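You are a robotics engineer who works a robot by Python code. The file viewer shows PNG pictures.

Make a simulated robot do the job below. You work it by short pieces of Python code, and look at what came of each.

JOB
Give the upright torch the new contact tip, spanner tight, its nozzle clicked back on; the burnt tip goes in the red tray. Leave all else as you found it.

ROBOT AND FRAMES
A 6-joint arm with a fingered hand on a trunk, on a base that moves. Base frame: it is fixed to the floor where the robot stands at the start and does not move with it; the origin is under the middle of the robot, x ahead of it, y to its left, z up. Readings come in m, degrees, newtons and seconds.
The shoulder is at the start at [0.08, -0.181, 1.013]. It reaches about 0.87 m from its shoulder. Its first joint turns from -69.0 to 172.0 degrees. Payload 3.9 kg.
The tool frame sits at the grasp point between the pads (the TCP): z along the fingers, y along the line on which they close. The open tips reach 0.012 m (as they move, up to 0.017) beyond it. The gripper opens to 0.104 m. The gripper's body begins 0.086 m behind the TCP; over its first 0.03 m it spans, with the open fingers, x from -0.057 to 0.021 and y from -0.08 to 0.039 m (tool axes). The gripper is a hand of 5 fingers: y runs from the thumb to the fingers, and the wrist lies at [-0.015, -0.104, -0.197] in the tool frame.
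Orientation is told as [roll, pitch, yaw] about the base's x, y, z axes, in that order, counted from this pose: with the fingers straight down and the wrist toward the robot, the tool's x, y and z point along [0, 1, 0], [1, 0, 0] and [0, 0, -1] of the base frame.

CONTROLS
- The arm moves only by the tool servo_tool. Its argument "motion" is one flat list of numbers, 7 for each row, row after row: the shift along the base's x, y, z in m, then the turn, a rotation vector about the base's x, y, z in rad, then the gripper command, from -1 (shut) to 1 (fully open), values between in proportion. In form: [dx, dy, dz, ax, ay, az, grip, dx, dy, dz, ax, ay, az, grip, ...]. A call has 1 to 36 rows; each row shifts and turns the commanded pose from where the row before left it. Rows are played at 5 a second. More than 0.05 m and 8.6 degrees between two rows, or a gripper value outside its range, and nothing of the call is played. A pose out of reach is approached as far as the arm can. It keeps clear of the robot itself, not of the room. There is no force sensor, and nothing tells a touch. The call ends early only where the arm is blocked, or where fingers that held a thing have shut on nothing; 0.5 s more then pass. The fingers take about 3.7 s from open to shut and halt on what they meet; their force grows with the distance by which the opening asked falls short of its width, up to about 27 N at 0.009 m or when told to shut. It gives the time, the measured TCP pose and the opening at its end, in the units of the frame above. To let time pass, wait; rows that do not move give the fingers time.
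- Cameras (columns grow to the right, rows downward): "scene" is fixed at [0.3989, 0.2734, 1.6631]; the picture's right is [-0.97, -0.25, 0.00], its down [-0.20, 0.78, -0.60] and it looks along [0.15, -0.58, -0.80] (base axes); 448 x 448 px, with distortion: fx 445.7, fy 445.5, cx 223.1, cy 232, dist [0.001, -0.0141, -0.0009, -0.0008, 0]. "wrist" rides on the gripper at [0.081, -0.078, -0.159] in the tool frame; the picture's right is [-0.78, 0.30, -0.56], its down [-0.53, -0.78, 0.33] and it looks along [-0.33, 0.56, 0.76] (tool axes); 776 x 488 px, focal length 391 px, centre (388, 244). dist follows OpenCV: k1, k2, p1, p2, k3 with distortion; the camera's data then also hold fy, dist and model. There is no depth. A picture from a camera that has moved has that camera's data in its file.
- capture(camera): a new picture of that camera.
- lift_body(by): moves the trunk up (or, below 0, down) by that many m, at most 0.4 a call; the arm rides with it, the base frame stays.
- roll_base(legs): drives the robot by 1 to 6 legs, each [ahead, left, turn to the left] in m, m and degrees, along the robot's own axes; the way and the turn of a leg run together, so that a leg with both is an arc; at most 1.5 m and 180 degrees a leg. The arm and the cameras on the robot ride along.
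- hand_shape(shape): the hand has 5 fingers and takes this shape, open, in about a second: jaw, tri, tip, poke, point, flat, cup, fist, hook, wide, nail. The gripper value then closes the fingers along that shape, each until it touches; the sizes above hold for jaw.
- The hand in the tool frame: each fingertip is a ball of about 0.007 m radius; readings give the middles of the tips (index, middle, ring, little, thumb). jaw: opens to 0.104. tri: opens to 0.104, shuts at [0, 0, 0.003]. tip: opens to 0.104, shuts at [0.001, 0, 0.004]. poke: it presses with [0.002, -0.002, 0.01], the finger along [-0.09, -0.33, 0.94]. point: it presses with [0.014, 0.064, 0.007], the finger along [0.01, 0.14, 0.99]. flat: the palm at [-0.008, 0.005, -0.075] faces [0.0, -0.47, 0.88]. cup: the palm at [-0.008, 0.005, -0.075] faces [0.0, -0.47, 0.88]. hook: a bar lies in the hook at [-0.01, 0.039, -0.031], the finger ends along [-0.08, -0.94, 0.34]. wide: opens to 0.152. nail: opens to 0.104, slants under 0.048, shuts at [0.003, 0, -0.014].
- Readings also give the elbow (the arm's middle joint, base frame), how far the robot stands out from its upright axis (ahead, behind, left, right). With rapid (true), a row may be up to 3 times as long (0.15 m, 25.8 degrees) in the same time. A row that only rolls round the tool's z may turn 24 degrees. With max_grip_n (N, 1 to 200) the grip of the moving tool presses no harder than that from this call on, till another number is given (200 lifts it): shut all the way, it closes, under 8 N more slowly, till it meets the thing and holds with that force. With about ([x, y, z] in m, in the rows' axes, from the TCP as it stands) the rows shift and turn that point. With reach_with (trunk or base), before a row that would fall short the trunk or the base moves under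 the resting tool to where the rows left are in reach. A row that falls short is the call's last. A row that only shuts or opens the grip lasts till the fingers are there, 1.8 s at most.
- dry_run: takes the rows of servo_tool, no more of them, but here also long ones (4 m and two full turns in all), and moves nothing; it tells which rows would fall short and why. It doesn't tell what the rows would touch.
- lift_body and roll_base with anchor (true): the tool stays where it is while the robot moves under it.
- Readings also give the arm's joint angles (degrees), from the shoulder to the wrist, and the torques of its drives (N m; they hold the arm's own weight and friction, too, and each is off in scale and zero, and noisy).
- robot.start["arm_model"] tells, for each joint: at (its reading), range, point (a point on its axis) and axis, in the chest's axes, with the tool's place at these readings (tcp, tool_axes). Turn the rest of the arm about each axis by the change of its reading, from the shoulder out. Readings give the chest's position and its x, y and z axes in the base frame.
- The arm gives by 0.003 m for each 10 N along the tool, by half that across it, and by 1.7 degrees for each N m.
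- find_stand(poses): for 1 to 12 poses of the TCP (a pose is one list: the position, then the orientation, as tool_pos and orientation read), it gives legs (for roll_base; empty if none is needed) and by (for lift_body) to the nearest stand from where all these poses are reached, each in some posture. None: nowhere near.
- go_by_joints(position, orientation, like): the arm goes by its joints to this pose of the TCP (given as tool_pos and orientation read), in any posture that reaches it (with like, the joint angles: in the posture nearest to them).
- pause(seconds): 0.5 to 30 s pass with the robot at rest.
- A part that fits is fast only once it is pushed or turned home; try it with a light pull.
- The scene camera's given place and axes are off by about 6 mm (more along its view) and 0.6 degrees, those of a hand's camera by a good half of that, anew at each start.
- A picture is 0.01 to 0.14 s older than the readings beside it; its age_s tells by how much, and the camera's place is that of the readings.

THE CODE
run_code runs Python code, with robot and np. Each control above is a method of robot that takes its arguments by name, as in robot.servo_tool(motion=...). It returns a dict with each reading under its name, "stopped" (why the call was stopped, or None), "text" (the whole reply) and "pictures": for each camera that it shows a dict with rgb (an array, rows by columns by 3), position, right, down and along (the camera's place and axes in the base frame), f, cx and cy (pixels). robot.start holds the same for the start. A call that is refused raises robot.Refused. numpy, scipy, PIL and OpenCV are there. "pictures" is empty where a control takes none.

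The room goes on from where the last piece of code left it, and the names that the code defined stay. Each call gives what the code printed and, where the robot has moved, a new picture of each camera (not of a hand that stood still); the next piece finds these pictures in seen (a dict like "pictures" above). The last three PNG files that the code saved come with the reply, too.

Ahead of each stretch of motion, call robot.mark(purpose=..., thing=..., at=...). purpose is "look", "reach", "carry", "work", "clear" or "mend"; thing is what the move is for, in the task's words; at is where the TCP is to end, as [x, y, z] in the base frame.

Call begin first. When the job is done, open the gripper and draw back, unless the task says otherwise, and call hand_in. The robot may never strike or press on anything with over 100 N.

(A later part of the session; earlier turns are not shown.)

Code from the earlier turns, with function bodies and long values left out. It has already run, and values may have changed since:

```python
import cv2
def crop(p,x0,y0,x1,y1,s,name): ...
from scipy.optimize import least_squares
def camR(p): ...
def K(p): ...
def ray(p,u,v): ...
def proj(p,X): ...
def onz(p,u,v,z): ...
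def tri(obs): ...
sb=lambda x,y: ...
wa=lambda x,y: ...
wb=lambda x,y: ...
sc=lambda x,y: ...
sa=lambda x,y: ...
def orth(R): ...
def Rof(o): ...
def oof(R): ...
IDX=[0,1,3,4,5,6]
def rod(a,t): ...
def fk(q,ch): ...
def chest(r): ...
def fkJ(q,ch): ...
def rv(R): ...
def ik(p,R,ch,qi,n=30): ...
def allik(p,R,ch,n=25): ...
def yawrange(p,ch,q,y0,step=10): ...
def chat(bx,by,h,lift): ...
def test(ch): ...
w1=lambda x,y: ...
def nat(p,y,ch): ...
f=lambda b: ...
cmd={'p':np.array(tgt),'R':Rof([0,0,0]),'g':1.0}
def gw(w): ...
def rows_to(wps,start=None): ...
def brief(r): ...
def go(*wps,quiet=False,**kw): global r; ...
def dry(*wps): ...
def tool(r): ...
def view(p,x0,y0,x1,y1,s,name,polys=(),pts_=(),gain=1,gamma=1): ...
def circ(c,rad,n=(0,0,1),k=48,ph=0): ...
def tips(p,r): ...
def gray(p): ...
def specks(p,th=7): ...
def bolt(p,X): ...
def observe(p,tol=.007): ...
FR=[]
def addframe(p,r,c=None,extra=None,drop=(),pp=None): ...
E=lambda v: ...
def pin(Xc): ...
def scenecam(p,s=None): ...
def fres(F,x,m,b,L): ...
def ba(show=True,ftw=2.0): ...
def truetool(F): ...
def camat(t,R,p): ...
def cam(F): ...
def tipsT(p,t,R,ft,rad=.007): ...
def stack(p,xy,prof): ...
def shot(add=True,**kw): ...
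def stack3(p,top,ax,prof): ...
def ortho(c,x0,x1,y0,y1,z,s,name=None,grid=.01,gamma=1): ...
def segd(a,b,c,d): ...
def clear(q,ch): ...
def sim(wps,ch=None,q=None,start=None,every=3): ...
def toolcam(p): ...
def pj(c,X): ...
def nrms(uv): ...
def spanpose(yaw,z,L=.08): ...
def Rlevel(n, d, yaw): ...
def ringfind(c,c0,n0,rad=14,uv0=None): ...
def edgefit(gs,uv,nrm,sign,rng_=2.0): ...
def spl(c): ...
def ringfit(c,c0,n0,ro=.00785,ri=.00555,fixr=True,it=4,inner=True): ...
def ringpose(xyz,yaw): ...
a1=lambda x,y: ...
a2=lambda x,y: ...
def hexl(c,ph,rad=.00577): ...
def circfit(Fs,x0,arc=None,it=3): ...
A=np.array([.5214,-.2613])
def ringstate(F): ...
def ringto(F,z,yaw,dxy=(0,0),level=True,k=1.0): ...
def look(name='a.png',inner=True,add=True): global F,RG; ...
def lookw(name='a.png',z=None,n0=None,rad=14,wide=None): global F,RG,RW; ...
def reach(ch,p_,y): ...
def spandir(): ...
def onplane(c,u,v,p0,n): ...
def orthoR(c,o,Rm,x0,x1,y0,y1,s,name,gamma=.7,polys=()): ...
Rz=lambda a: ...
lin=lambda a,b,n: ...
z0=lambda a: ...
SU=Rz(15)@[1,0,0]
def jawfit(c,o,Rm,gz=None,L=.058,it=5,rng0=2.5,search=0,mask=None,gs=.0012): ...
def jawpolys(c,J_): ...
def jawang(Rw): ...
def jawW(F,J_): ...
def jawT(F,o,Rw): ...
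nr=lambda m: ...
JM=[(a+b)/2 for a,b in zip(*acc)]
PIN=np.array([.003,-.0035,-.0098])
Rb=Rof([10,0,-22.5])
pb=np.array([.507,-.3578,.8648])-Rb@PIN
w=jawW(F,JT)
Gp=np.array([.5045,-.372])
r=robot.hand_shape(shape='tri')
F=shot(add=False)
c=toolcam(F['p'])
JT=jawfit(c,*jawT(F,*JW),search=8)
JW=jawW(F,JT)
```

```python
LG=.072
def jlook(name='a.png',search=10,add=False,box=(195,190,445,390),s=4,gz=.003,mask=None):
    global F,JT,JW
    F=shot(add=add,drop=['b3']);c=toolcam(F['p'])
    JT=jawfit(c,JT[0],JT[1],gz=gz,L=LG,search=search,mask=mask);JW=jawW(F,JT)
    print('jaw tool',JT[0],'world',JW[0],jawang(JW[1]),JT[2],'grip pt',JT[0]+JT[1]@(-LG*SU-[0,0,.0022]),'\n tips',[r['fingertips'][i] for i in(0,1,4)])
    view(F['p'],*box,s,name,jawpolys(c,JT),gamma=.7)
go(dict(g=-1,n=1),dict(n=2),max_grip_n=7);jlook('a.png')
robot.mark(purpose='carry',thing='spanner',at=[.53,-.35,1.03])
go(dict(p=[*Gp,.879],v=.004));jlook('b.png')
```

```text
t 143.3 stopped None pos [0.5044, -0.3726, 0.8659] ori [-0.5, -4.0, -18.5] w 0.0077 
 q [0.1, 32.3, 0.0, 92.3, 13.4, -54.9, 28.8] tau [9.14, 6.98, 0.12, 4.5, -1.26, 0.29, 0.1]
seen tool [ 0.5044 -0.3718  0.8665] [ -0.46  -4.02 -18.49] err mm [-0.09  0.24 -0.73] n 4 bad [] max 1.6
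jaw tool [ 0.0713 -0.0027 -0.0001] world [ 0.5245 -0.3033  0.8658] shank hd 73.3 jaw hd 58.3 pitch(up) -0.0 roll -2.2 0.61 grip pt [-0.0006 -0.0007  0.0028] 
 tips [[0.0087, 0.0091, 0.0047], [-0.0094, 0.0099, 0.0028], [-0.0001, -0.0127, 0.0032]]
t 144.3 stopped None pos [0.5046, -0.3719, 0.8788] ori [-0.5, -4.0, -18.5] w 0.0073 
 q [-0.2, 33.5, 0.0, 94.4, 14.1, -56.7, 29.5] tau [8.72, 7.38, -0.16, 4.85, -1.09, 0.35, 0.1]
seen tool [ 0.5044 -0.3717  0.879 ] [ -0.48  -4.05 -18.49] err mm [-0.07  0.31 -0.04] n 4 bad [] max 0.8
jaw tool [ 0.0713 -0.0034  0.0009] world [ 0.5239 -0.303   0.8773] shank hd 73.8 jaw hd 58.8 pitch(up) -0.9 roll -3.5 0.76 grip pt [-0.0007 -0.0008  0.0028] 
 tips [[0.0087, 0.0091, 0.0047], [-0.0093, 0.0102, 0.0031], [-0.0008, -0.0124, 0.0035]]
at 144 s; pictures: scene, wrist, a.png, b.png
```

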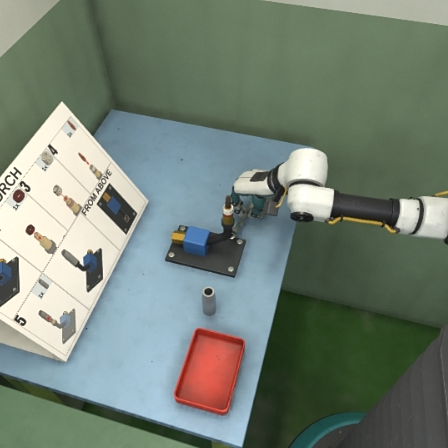

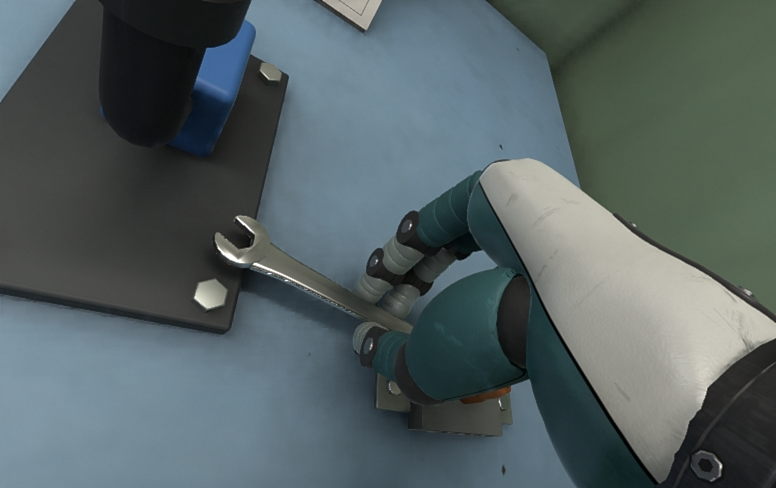

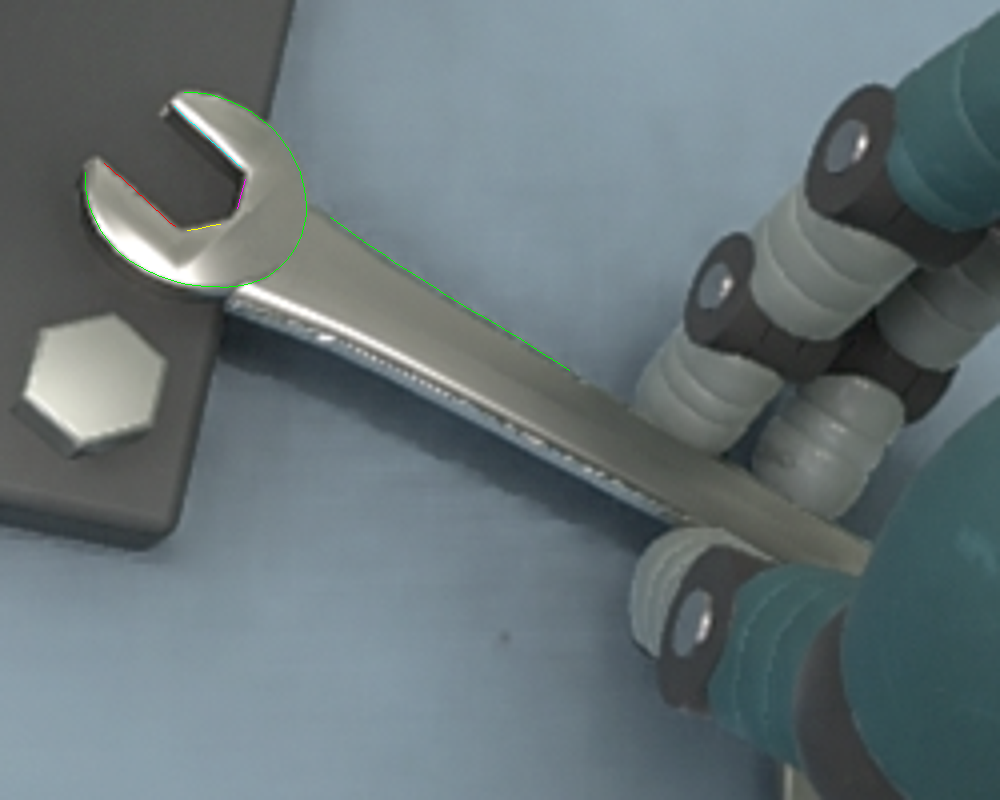

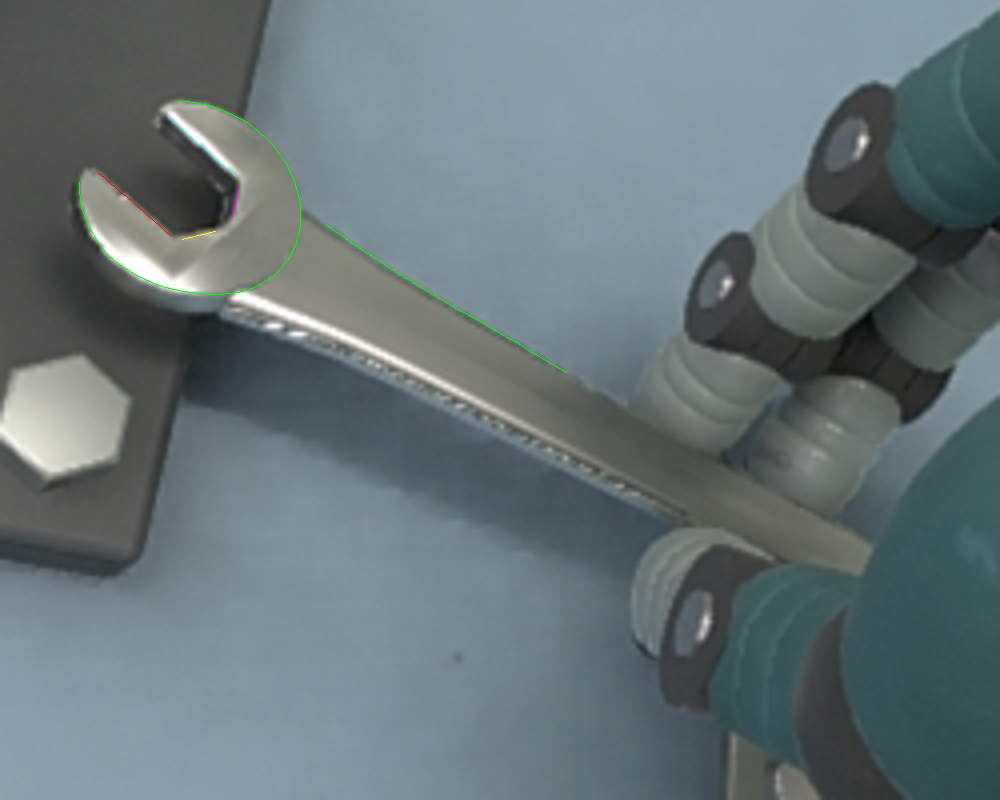

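```python
def jawto(F,back,hd_,z,lat=0,level=True,k=1.0):
    t,R=truetool(F)
    if level: Rn=Rz(hd_)@JT[1].T
    else:
        Rw=R@JT[1];Rn=Rz(hd_-np.degrees(np.arctan2(Rw[1,0],Rw[0,0])))@R
    p=np.array([A[0],A[1],z])+Rz(hd_)@[-back,lat,0]-Rn@JT[0]
    return dict(p=p-k*(t-cmd['p']),R=Rn@R.T@cmd['R'])
def jrel():
    d=JW[1].T@(np.array([A[0],A[1],JW[0][2]-.002])-JW[0]);print('axis in jaw frame mm',(d[:2]*1000).round(2),'top z',JW[0][2].round(4))
wps=[dict(jawto(F,.044,58,.93,lat=-.012),v=.016),dict(jawto(F,.040,58,1.02),v=.018),dict(jawto(F,.032,58,1.0305),n=2),dict(jawto(F,.019,58,1.0305),n=3)]
sim(wps+[jawto(F,0,58,1.0305),jawto(F,0,80,1.0305),jawto(F,0,100,1.0305),jawto(F,0,120,1.0305)],every=3);dry(*wps)
go(*wps);jlook(add=True,box=(170,175,290,275),s=9);jrel()
```

```text
[ 0.5003 -0.3724  0.8919] [ -0.  -5. -19.] [ -1.  36.   0.  96.  15. -56.  31.] e 0.0 m 47 sv 0.115 [293, 103, 103, 85, 51]
[ 0.4879 -0.3737  0.9307] [  1.  -7. -19.] [ -7.  43.   0. 105.  16. -57.  40.] e 0.0 m 39 sv 0.089 [320, 132, 132, 93, 72]
[ 0.4838 -0.3688  0.9757] [  1.  -7. -19.] [-10.  51.   0. 112.  20. -61.  47.] e 0.0 m 32 sv 0.062 [330, 151, 151, 91, 93]
[ 0.4798 -0.3639  1.0207] [  1.  -7. -19.] [-14.  63.   0. 118.  25. -61.  57.] e 0.0 m 25 sv 0.029 [351, 179, 179, 98, 126]
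[ 0.4864 -0.3535  1.0312] [  1.  -7. -19.] [ -8.  58.   0. 119.  25. -68.  52.] e 0.0 m 25 sv 0.038 [332, 175, 175, 91, 130]
[ 0.501  -0.33    1.0312] [  1.  -7. -19.] [  1.  44.   0. 118.  19. -77.  41.] e 0.0 m 26 sv 0.062 [286, 160, 160, 68, 125]
[ 0.5281 -0.3327  1.0312] [ 1. -7.  3.] [  4.  52.   0. 110.  42. -63.  19.] e 0.0 m 33 sv 0.066 [291, 157, 157, 68, 125]
[ 0.552  -0.3261  1.0312] [ 1. -7. 23.] [ 15.  50.   0. 100.  61. -67. -12.] e 0.0 m 44 sv 0.08 [260, 160, 160, 68, 125]
[ 0.5723 -0.3118  1.0312] [ 1. -7. 43.] [ 28.  43.   0.  85.  71. -81. -39.] e 0.0 m 34 sv 0.086 [209, 164, 167, 68, 125]
15 every row is in reach
fingertips at the last pose, as now bent (base frame): [[0.503, -0.34, 1.028], [0.498, -0.358, 1.028], [0.47, -0.365, 1.095], [0.466, -0.376, 1.1], [0.48, -0.343, 1.026]]
t 147.6 stopped None pos [0.4899, -0.3452, 1.0322] ori [0.4, -7.2, -19.2] w 0.0075 
 q [-4.3, 52.5, 0.0, 119.8, 22.4, -72.5, 47.7] tau [8.81, 7.91, -0.46, 3.59, -1.5, 0.3, 0.07]
seen tool [ 0.4902 -0.3462  1.0313] [  0.38  -7.24 -19.17] err mm [-0.72 -0.11  0.12] n 9 bad [] max 1.5
jaw tool [ 0.0713 -0.0024  0.0035] world [ 0.5117 -0.2782  1.028 ] shank hd 72.2 jaw hd 57.2 pitch(up) -2.0 roll 0.2 0.62 grip pt [-0.0007 -0.0006  0.0029] 
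 tips [[0.0087, 0.0091, 0.0047], [-0.0087, 0.0091, 0.0029], [-0.0008, -0.0124, 0.0035]]
axis in jaw frame mm [19.49  1.03] top z 1.028
at 148 s; pictures: scene, wrist, a.png
```

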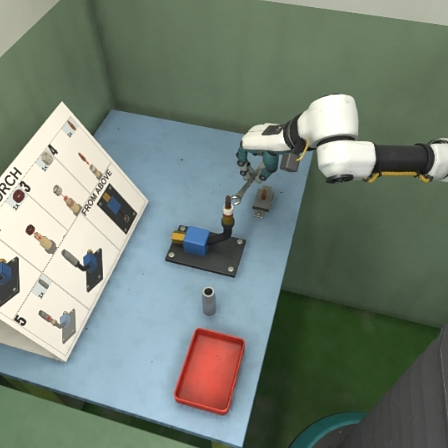

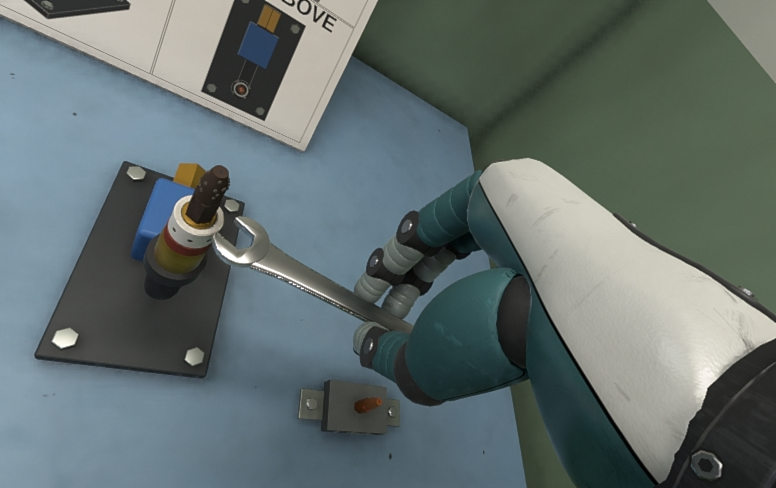

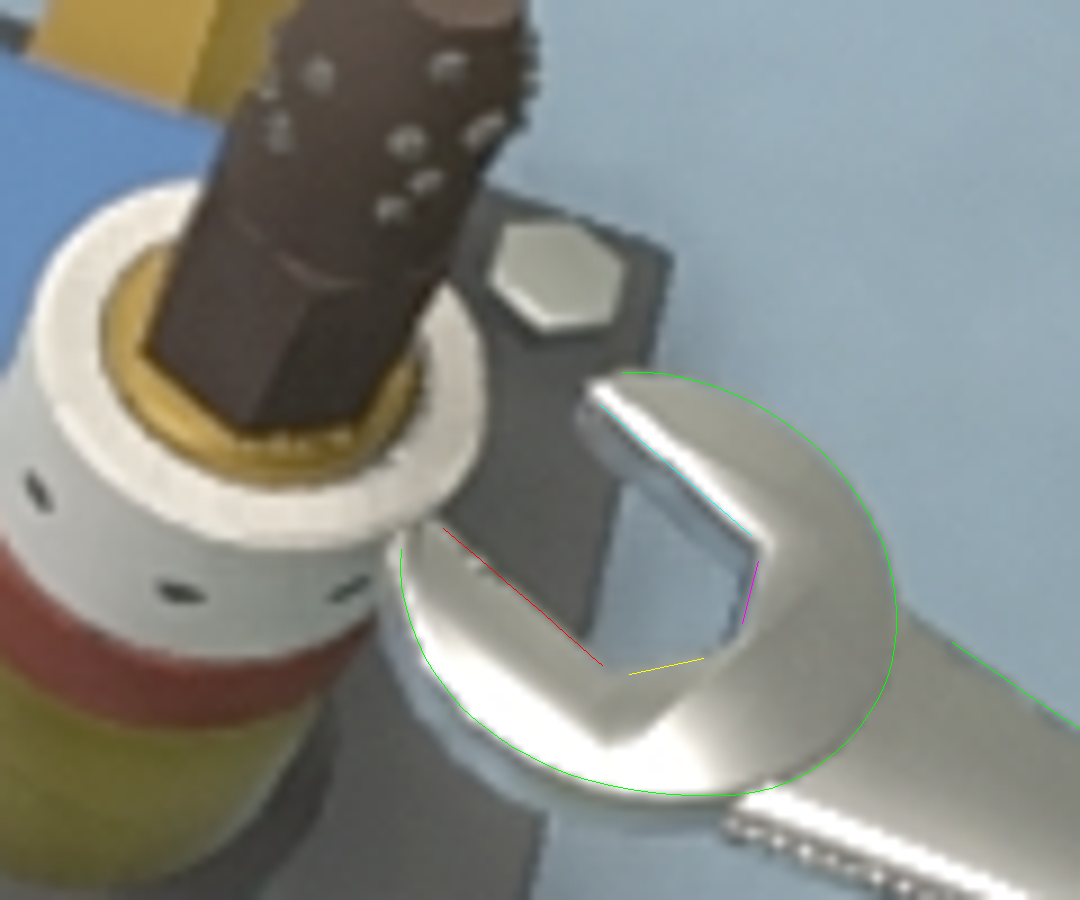

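```python
def scheck(name='b.png',n=6):
    ims=[robot.capture(camera='scene')['pictures']['scene'] for i in range(n)];S=dict(ims[0]);S['rgb']=np.mean([i['rgb'] for i in ims],0)
    c=scenecam(S);view(S,210,180,255,222,22,name,[proj(c,JW[0]+m@JW[1].T) for m in JM[:3]]+[proj(c,circ([*A,1.0218],.0103))],gamma=.8)
go(dict(jawto(F,.016,58,1.031,level=False),n=1),dict(jawto(F,.0128,58,1.031,level=False),n=2));jlook(search=4,add=True,box=(180,175,290,275),s=9);jrel();scheck()
```

```text
t 148.7 stopped None pos [0.4945, -0.34, 1.0352] ori [0.4, -7.4, -18.7] w 0.0077 
 q [-1.9, 49.6, 0.0, 119.6, 21.8, -74.6, 44.9] tau [8.52, 8.58, 0.03, 3.09, -1.28, 0.3, 0.06]
seen tool [ 0.4946 -0.3402  1.0343] [  0.4   -7.32 -18.65] err mm [-0.12  0.14  0.08] n 10 bad [] max 0.9
jaw tool [ 0.0712 -0.0024  0.0048] world [ 0.5157 -0.2721  1.0296] shank hd 72.6 jaw hd 57.6 pitch(up) -3.1 roll 0.8 0.83 grip pt [-0.0007 -0.0006  0.0029] 
 tips [[0.0087, 0.0091, 0.0047], [-0.008, 0.0092, 0.0031], [-0.0008, -0.0124, 0.0035]]
axis in jaw frame mm [12.26  1.01] top z 1.0296
at 149 s; pictures: scene, wrist, a.png, b.png
```

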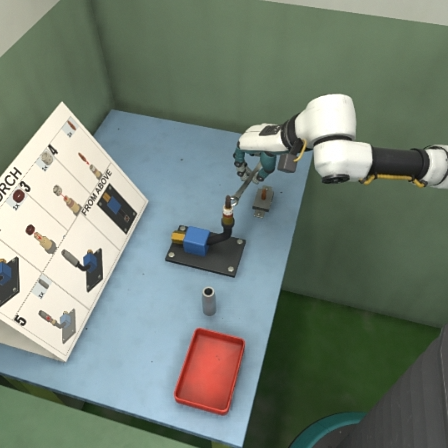

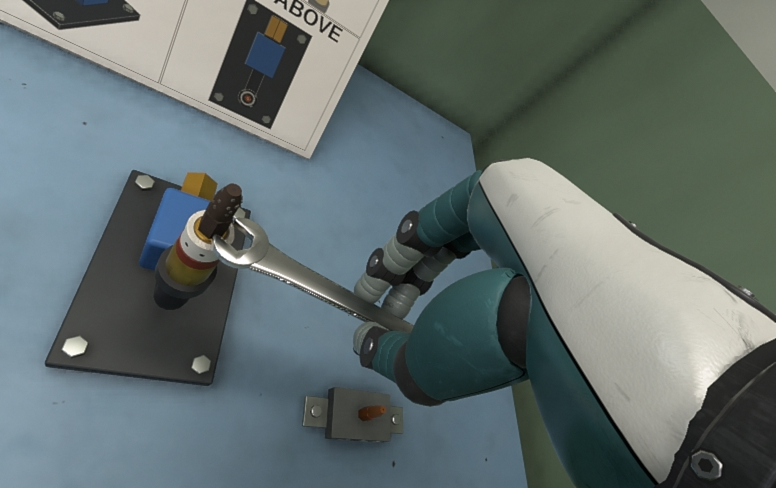

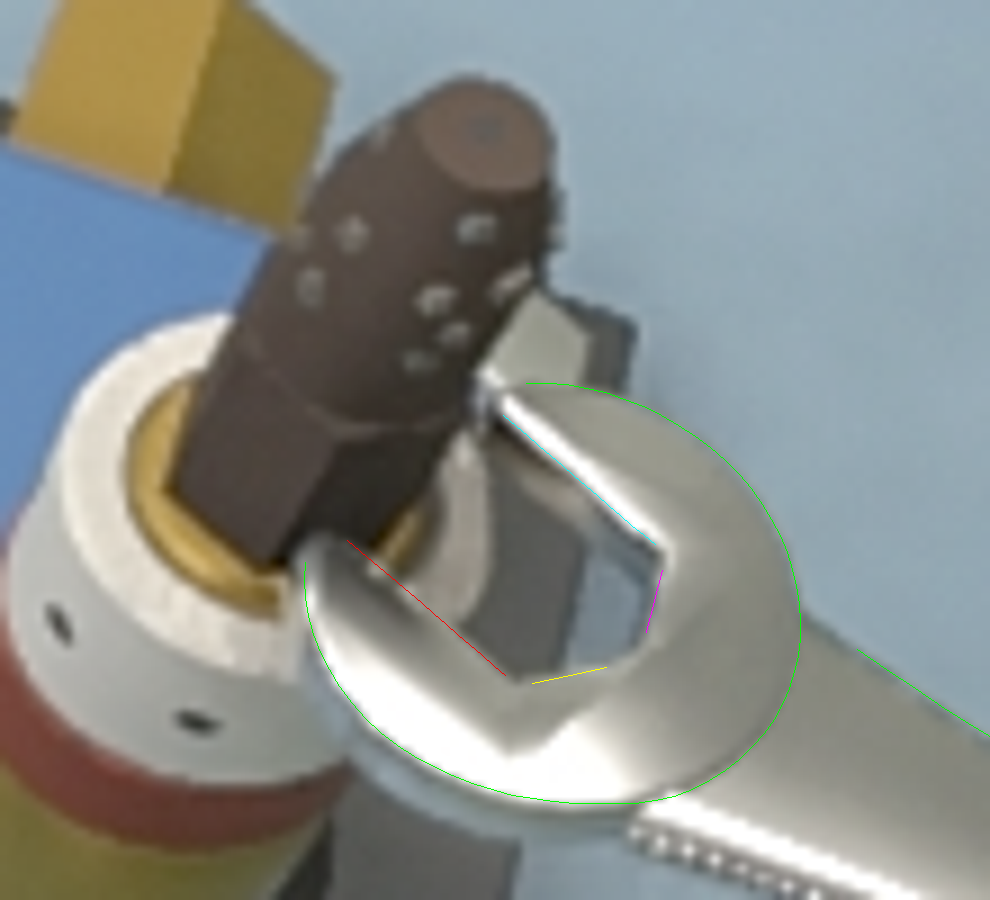

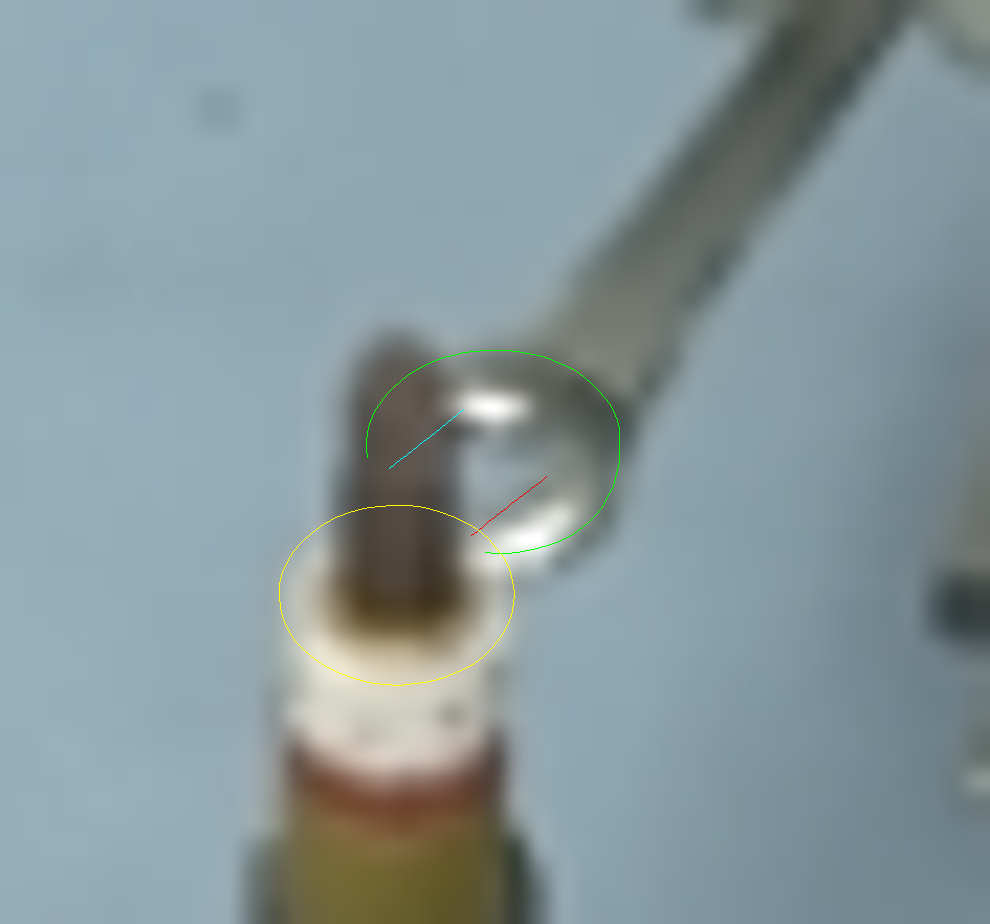

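```python
robot.mark(purpose='work',thing='burnt tip',at=jawto(F,0,58,1.031)['p'].tolist())
def tipmask(F):
    c=cam(F);P_=np.vstack([pj(c,circ([*A,z],.0062)) for z in(1.031,1.054)]).astype(np.float32);h=cv2.convexHull(P_)
    return lambda M:np.array([cv2.pointPolygonTest(h,(float(u),float(v)),True)<-1 for u,v in M])
def jlook2(name='a.png',search=5,box=(190,175,300,275),s=8):
    global F,JT,JW
    F=shot(add=True,drop=['b3']);c=toolcam(F['p'])
    JT=jawfit(c,JT[0],JT[1],gz=.003,L=LG,search=search,mask=tipmask(F));JW=jawW(F,JT)
    print('jaw tool',JT[0],'world',JW[0],jawang(JW[1]),JT[2],'grip pt',JT[0]+JT[1]@(-LG*SU-[0,0,.0022]),'\n tips',[r['fingertips'][i] for i in(0,1,4)]);jrel()
    view(F['p'],*box,s,name,jawpolys(c,JT),gamma=.7)
go(dict(jawto(F,.012,57.8,1.030,lat=-.0003,level=False),n=1),dict(jawto(F,.0088,57.8,1.030,lat=-.0003,level=False),n=3));jlook2()
```

```text
t 150.0 stopped None pos [0.496, -0.3365, 1.0336] ori [0.4, -7.3, -18.7] w 0.0077 
 q [-0.8, 47.7, 0.0, 119.5, 21.0, -75.7, 43.5] tau [8.98, 7.53, -0.18, 3.6, -1.54, 0.29, 0.08]
seen tool [ 0.496  -0.3369  1.0331] [  0.45  -7.27 -18.65] err mm [-0.26  0.37 -1.46] n 8 bad [] max 2.4
jaw tool [ 0.0712 -0.0025  0.0055] world [ 0.517  -0.2688  1.0279] shank hd 72.8 jaw hd 57.7 pitch(up) -3.5 roll 1.4 0.79 grip pt [-0.0008 -0.0004  0.003 ] 
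 tips [[0.0087, 0.0091, 0.0047], [-0.0079, 0.0101, 0.003], [-0.0008, -0.0124, 0.0035]]
axis in jaw frame mm [8.75 0.34] top z 1.0279
at 150 s; pictures: scene, wrist, a.png
```

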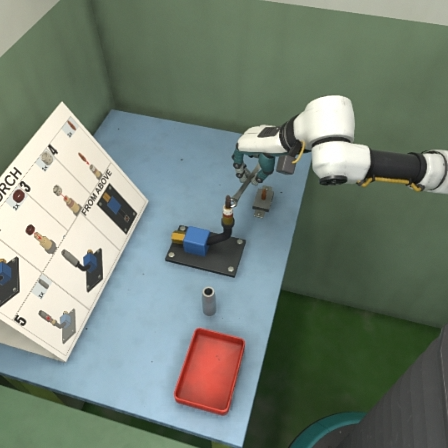

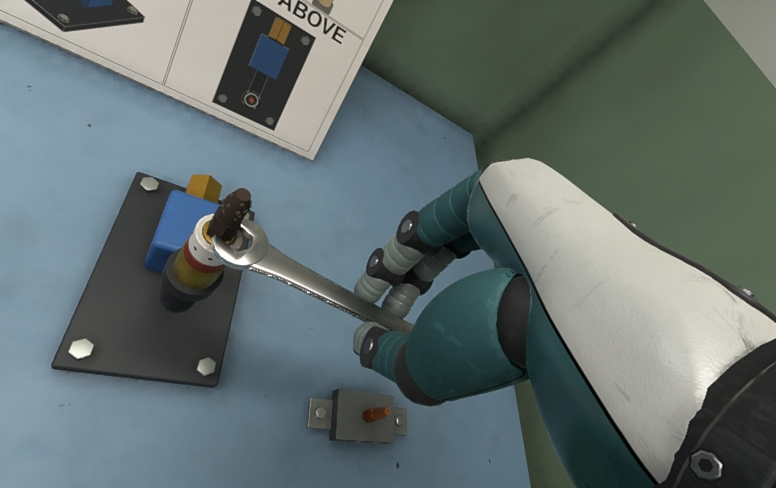

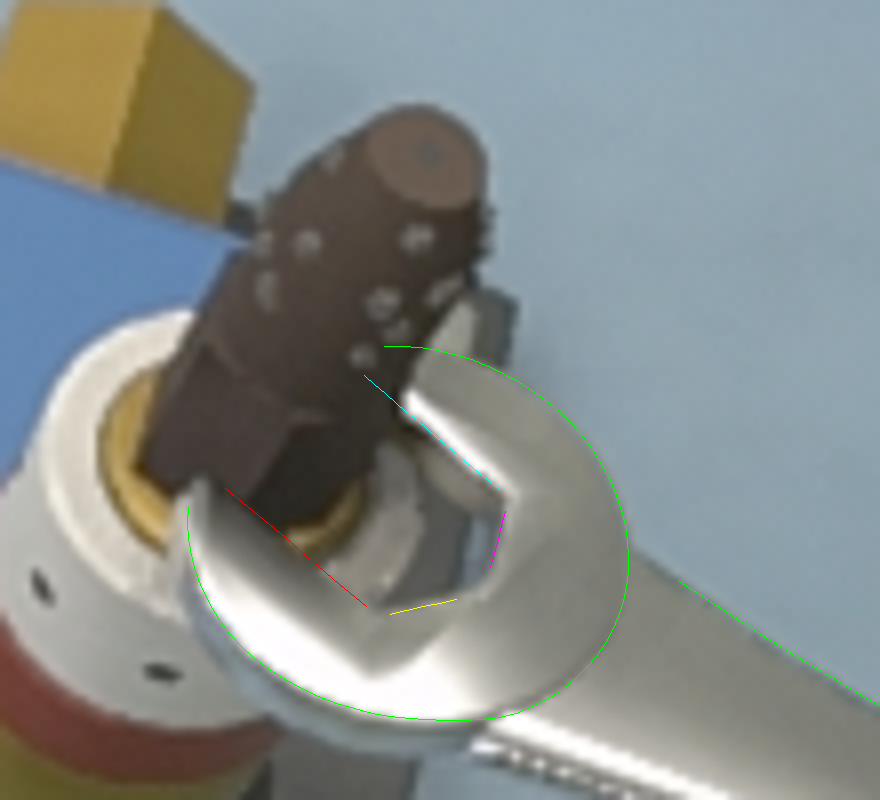

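```python
w=jawto(F,.0008,57.8,1.029,level=True,k=.5);w0=jawto(F,.0008,57.8,1.029,level=False,k=.5)
w=dict(p=w['p']*.7+w0['p']*.3,R=E(.7*rv(w['R']@w0['R'].T))@w0['R'])
go(dict(w,n=5));jlook2()
```

```text
t 152.0 stopped None pos [0.5004, -0.3298, 1.033] ori [2.5, -6.2, -18.6] w 0.0058 
 q [0.5, 46.8, 0.0, 118.7, 23.0, -75.8, 43.1] tau [9.58, 7.4, -0.39, 3.92, -1.27, 0.46, 0.06]
seen tool [ 0.5006 -0.3302  1.0319] [  2.62  -6.32 -18.57] err mm [0.53 0.2  0.02] n 10 bad [] max 1.6
jaw tool [ 0.071  -0.0029  0.0011] world [ 0.5203 -0.2619  1.0337] shank hd 73.3 jaw hd 58.3 pitch(up) 2.0 roll 1.1 0.51 grip pt [-0.0009 -0.001   0.0028] 
 tips [[0.0087, 0.0091, 0.0047], [-0.009, 0.0101, 0.0041], [0.0002, -0.0131, 0.0029]]
axis in jaw frame mm [ 0.99 -0.64] top z 1.0337
at 152 s; pictures: scene, wrist, a.png
```

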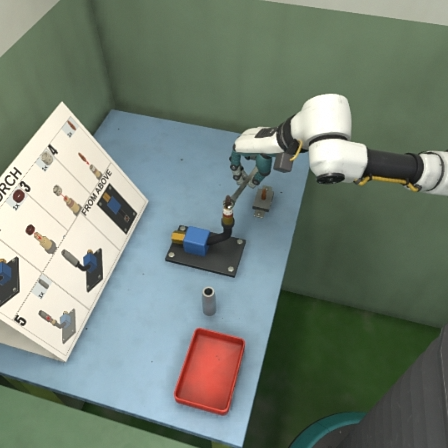

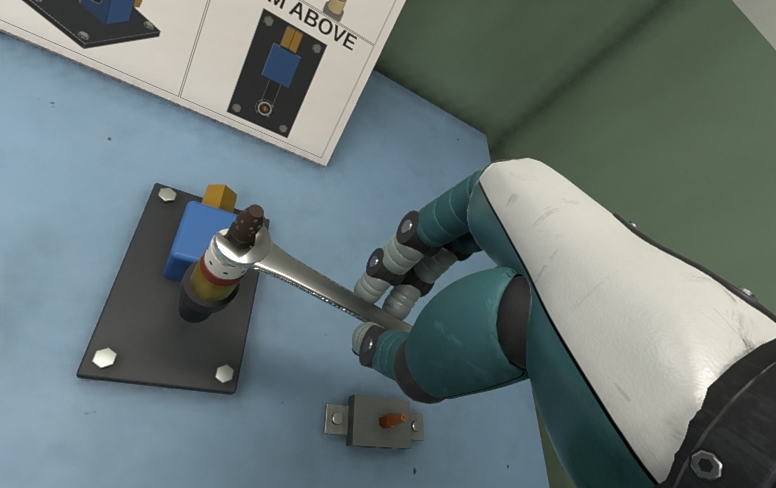

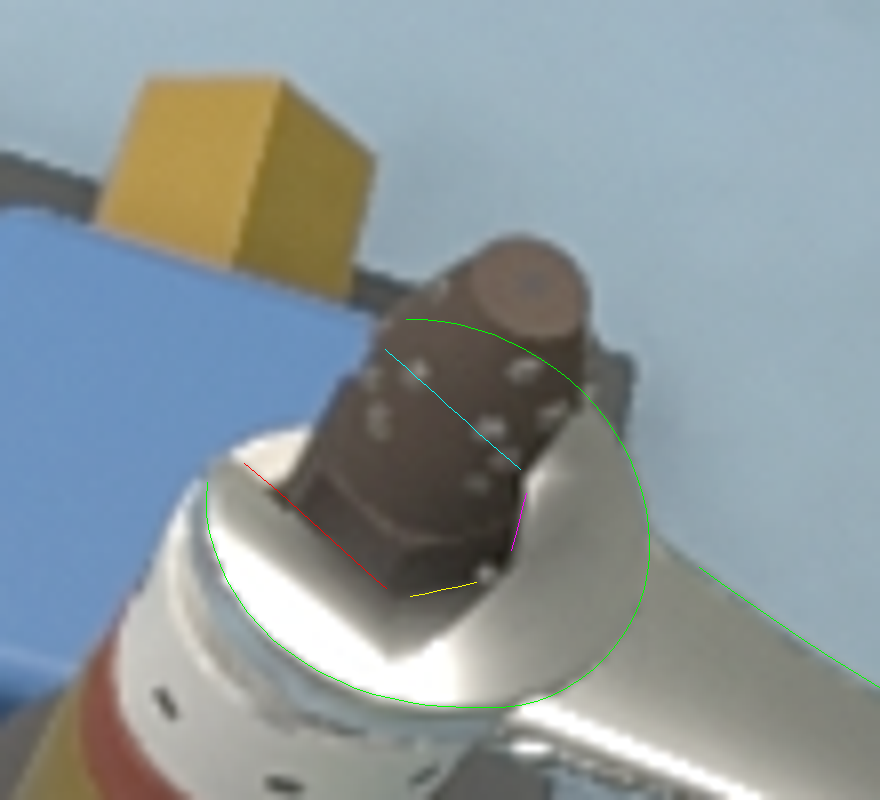

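```python
def arc(deg,step=2,dz=0,dr=0,c=None):
    c=A if c is None else c;n=int(np.ceil(abs(deg)/step));out=[];a=np.array([c[0],c[1],0]);v=cmd['p']-a;u=np.array([v[0],v[1],0]);u=u/max(np.linalg.norm(u),1e-9)
    for i in range(1,n+1):
        Z=Rz(deg*i/n);out.append(dict(p=a+Z@(v+u*dr*i/n)+[0,0,dz*i/n],R=Z@cmd['R'],n=1))
    return out
def jawon(F,JT,search=6):
    c=toolcam(F['p']);g=spl(c);t,R=truetool(F);mk=tipmask(F)
    o,Rm,_=jawfit(c,JT[0],JT[1],gz=.003,L=LG,search=search,mask=mk,it=3)
    mod=lambda x:[pj(c,o+x[:3]+m@(E(x[3:])@Rm).T) for m in JM];x=np.zeros(6)
    for k in range(3):
        M=mod(x);Mm=np.vstack(M);Nn=np.vstack([nr(m) for m in M]);e,w=edgefit(g,Mm,Nn,0,1.5);w=np.clip(w/15,0,1)*mk(Mm)
        def res(x):
            oo=o+x[:3];RR=E(x[3:])@Rm;ow=t+R@oo;d=(R@RR).T@(np.array([*A,ow[2]-.002])-ow)
            return np.r_[((np.vstack(mod(x))-e)*Nn).sum(1)*w/.35,[d[1]/.0002]*8,[((oo+RR@(-LG*SU-[0,0,.0022]))[2]-.003)/.002]*3]
        so=least_squares(res,x,x_scale=[.001]*3+[.02]*3,loss='soft_l1');x=so.x
    return o+x[:3],E(x[3:])@Rm,float(np.sqrt(np.mean(so.fun**2)).round(2))
def force(r,tau0):
    J=fkJ(np.array(r['joint angles']),chest(r))[2][:3];d=(np.array(r['joint torques'])-tau0)[IDX];W=1/np.array([.6,.6,.5,.15,.1,.05])
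    return np.linalg.lstsq(J.T*W[:,None],d*W,rcond=None)[0].round(1)
def jlook3(name='a.png',box=(195,175,445,390),s=4):
    global F,JT,JW
    F=shot(add=True,drop=['b3']);c=toolcam(F['p'])
    t,R=truetool(F);hd0=np.arctan2(JW[1][1,0],JW[1][0,0]);best=None
    d=np.array([*A,0])-(t+R@[0,(r['fingertips'][4][1]+.0117),0]);hd1=np.arctan2(d[1],d[0])-np.radians(15)
    JT=jawon(F,jawT(F,np.array([*A,JW[0][2]]),E([0,0,hd1-hd0])@JW[1]));JW=jawW(F,JT)
    print('jaw tool',JT[0],jawang(JW[1]),JT[2],'grip pt',JT[0]+JT[1]@(-LG*SU-[0,0,.0022]),'\n tips',[r['fingertips'][i] for i in(0,1,4)],'force(tool)',R.T@force(r,TAU0));jrel()
    view(F['p'],*box,s,name,jawpolys(c,JT),gamma=.7)
TAU0=np.array([9.2,7.5,-.25,3.7,-1.35,.36,.07])
JT=jawon(F,JT,2);JW=jawW(F,JT);print(jawang(JW[1]));jrel()
go(*arc(6,2,dr=-.0004));jlook3()
```

```text
shank hd 72.6 jaw hd 57.6 pitch(up) 0.7 roll 1.5
axis in jaw frame mm [ 0.97 -0.01] top z 1.0326
t 153.0 stopped None pos [0.5079, -0.3317, 1.032] ori [2.7, -6.3, -12.6] w 0.0059 
 q [0.5, 50.0, 0.0, 116.9, 29.3, -70.8, 38.3] tau [9.38, 8.45, -0.27, 4.02, -1.28, 0.9, 0.22]
seen tool [ 0.5076 -0.3315  1.0317] [  2.83  -6.34 -12.54] err mm [ 0.03  0.34 -0.19] n 8 bad [] max 1.1
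jaw tool [ 0.0706 -0.0019  0.0023] shank hd 77.4 jaw hd 62.4 pitch(up) 0.6 roll 0.1 0.56 grip pt [-0.0015 -0.0023  0.0016] 
 tips [[0.0086, 0.0075, 0.0037], [-0.0085, 0.009, 0.0042], [0.0002, -0.0131, 0.0029]] force(tool) [1.5146 2.2318 0.1216]
axis in jaw frame mm [ 0.97 -0.  ] top z 1.0326
at 153 s; pictures: scene, wrist, a.png
```

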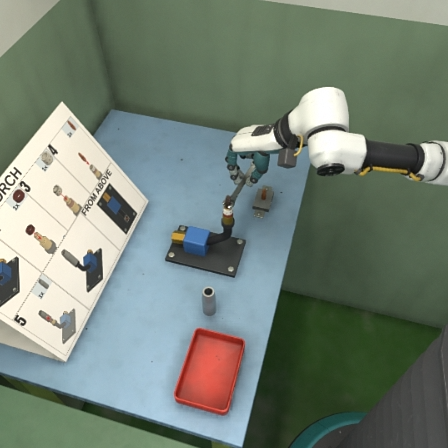

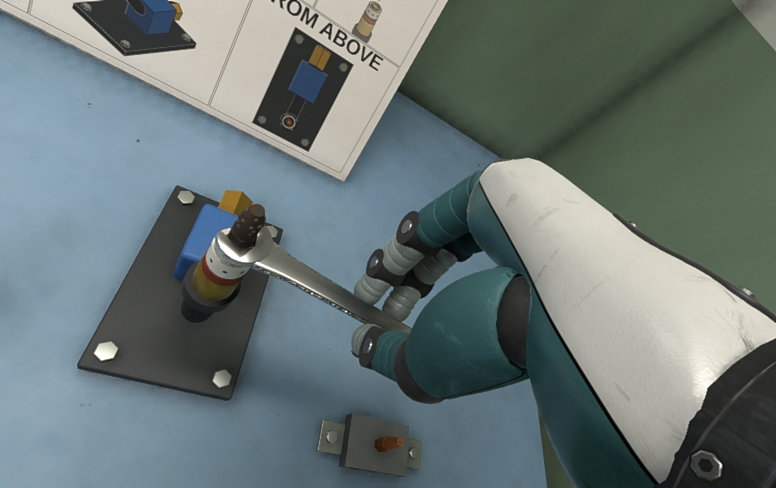

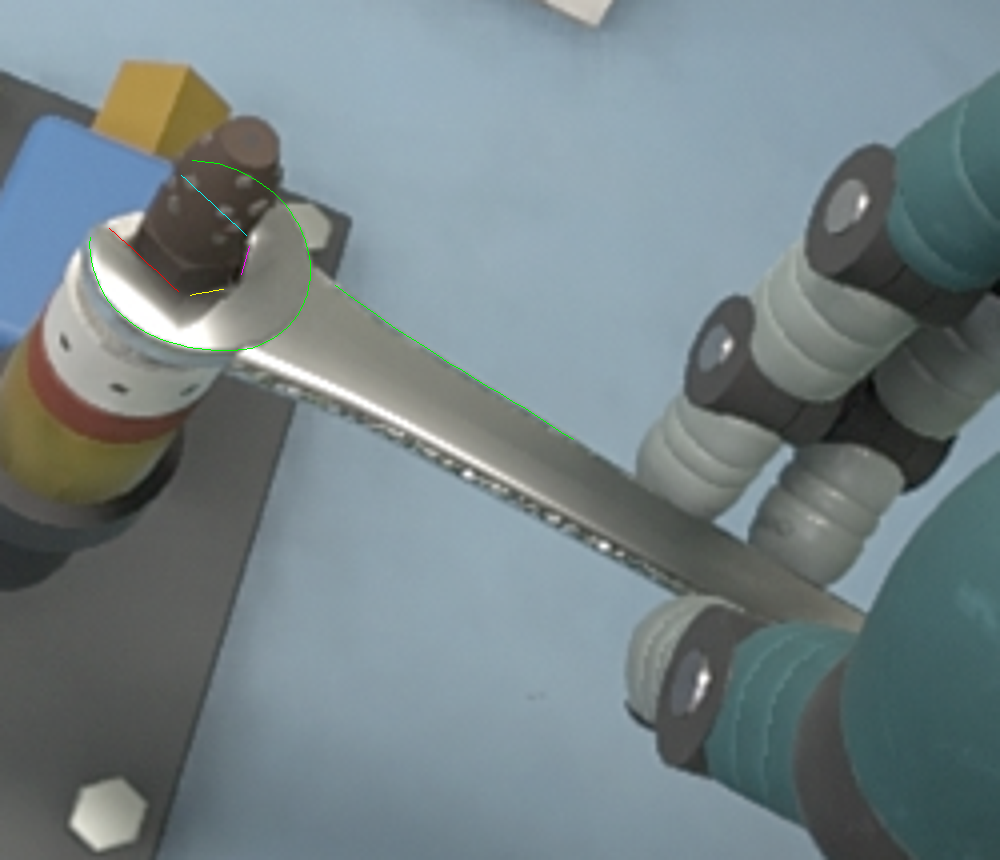

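```python
go(*arc(4,1.4));jlook3()
```

```text
t 153.9 stopped None pos [0.5106, -0.3328, 1.0315] ori [3.2, -6.0, -8.9] w 0.0053 
 q [0.5, 51.9, 0.0, 115.7, 33.4, -68.1, 35.1] tau [11.47, 9.08, -0.14, 3.69, -1.64, 1.2, 0.16]
seen tool [ 0.5108 -0.332   1.0312] [ 3.18 -6.09 -8.93] err mm [-1.72  0.68 -0.64] n 8 bad [] max 2.9
jaw tool [ 0.0703 -0.0006  0.0016] shank hd 79.1 jaw hd 64.1 pitch(up) 1.3 roll 0.6 0.6 grip pt [-0.0016 -0.0034  0.0011] 
 tips [[0.009, 0.007, 0.0032], [-0.0091, 0.0072, 0.0032], [0.0, -0.0138, 0.0042]] force(tool) [ 0.3348  4.4554 -1.1167]
axis in jaw frame mm [ 1.14 -0.  ] top z 1.0335
at 154 s; pictures: scene, wrist, a.png
```

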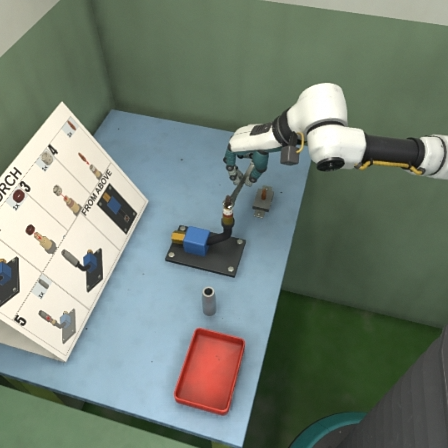

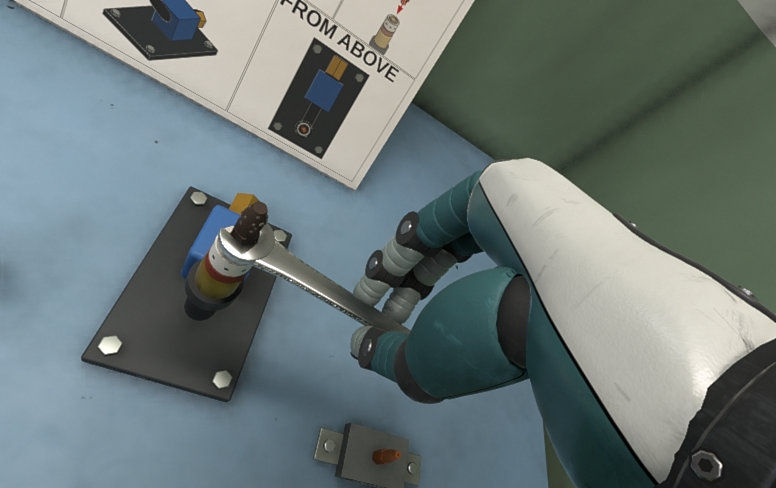

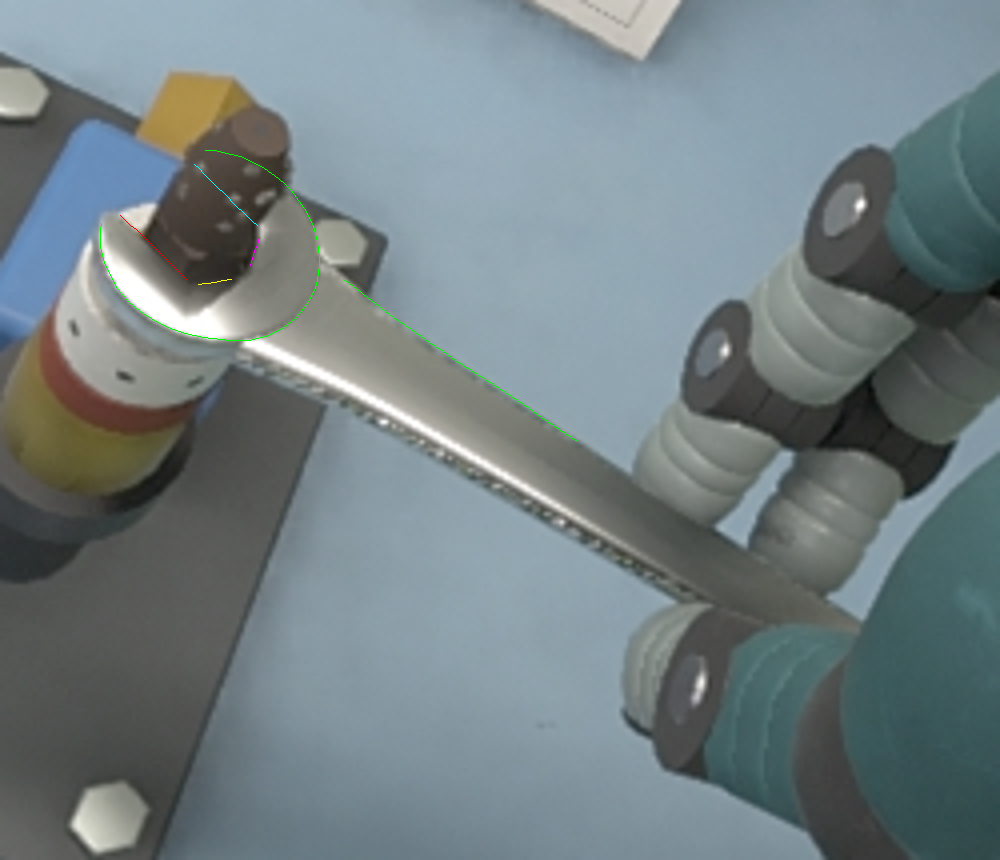

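```python
Fp=FR[-6];c=cam(Fp)
view(Fp['p'],170,160,240,240,13,'a.png',[pj(c,hexl([*A,z],-2)) for z in(1.0225,1.0345)]+[pj(c,circ([*A,1.0536],.003))],gamma=.55)
c=cam(F);view(F['p'],215,195,285,275,13,'b.png',[pj(c,hexl([*A,z],-2)) for z in(1.03,1.0345)]+[pj(c,circ([*A,1.0536],.003))],gamma=.55)
```

```text
at 154 s; pictures: a.png, b.png
```

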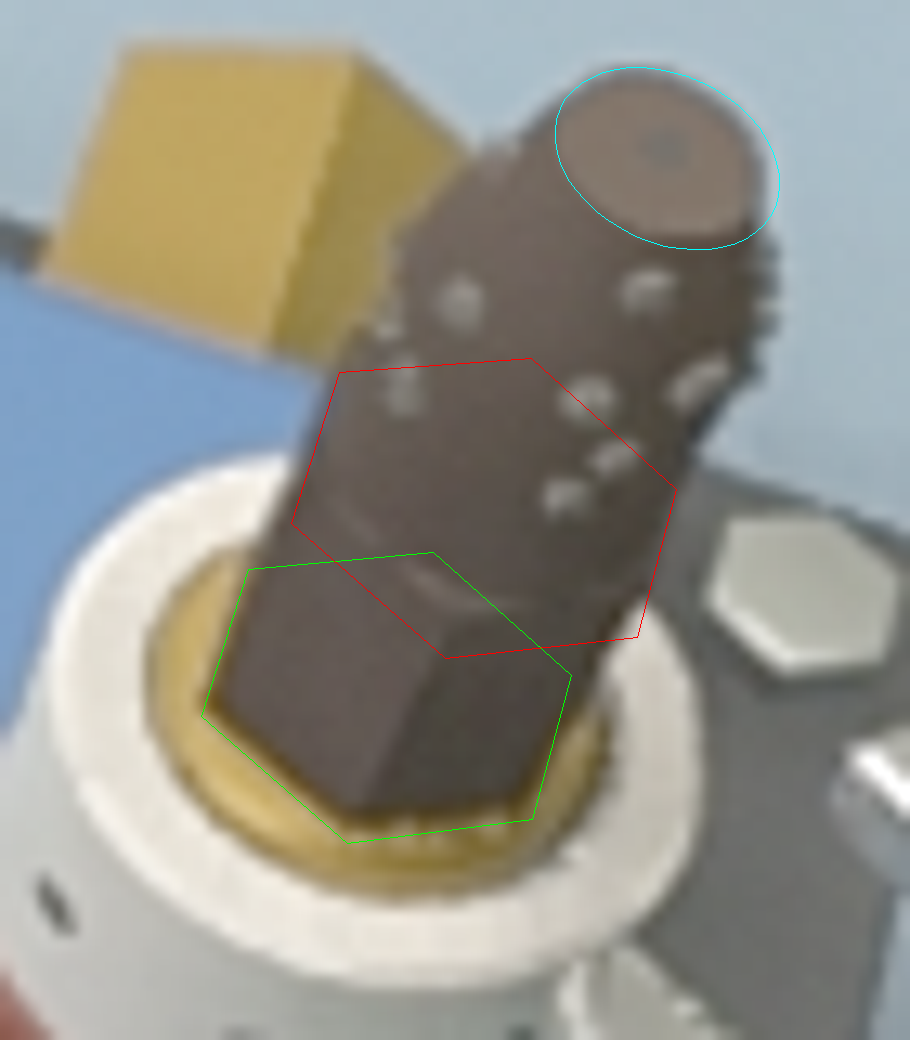

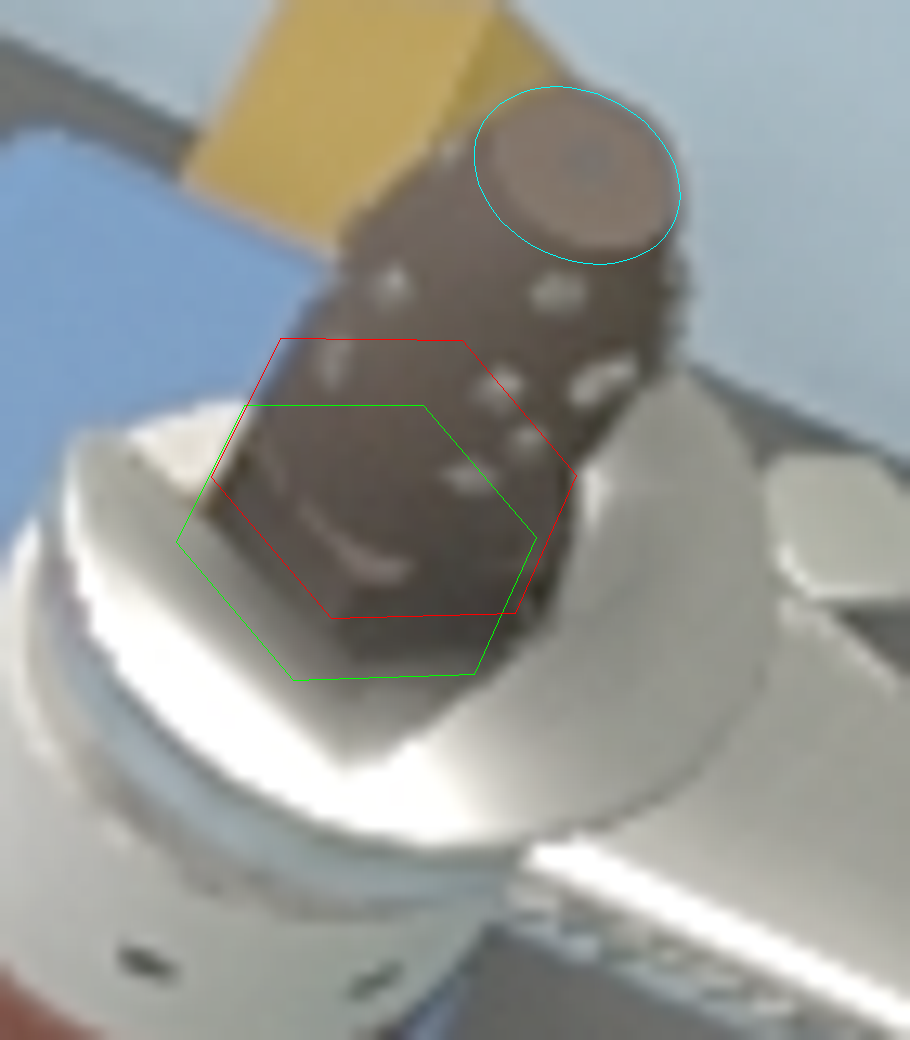

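```python
go(*arc(4,1.4,dz=.002,dr=-.0003));jlook3()
```

```text
t 154.9 stopped None pos [0.513, -0.3311, 1.0341] ori [2.8, -6.4, -4.9] w 0.007 
 q [1.1, 53.2, 0.0, 114.5, 37.3, -66.0, 30.6] tau [12.4, 9.76, -0.66, 3.39, -2.17, 1.7, 0.15]
seen tool [ 0.5142 -0.3316  1.0334] [ 2.79 -6.34 -4.79] err mm [-3.29  1.22 -0.52] n 7 bad [] max 5.5
jaw tool [0.0698 0.0009 0.0036] shank hd 79.8 jaw hd 64.8 pitch(up) 0.6 roll 2.2 0.79 grip pt [-0.0019 -0.006   0.0023] 
 tips [[0.0078, 0.0048, 0.0023], [-0.0097, 0.0061, 0.0022], [0.0003, -0.0174, 0.0039]] force(tool) [-1.1888  8.0159 -1.2815]
axis in jaw frame mm [0.76 0.  ] top z 1.0332
at 155 s; pictures: scene, wrist, a.png
```

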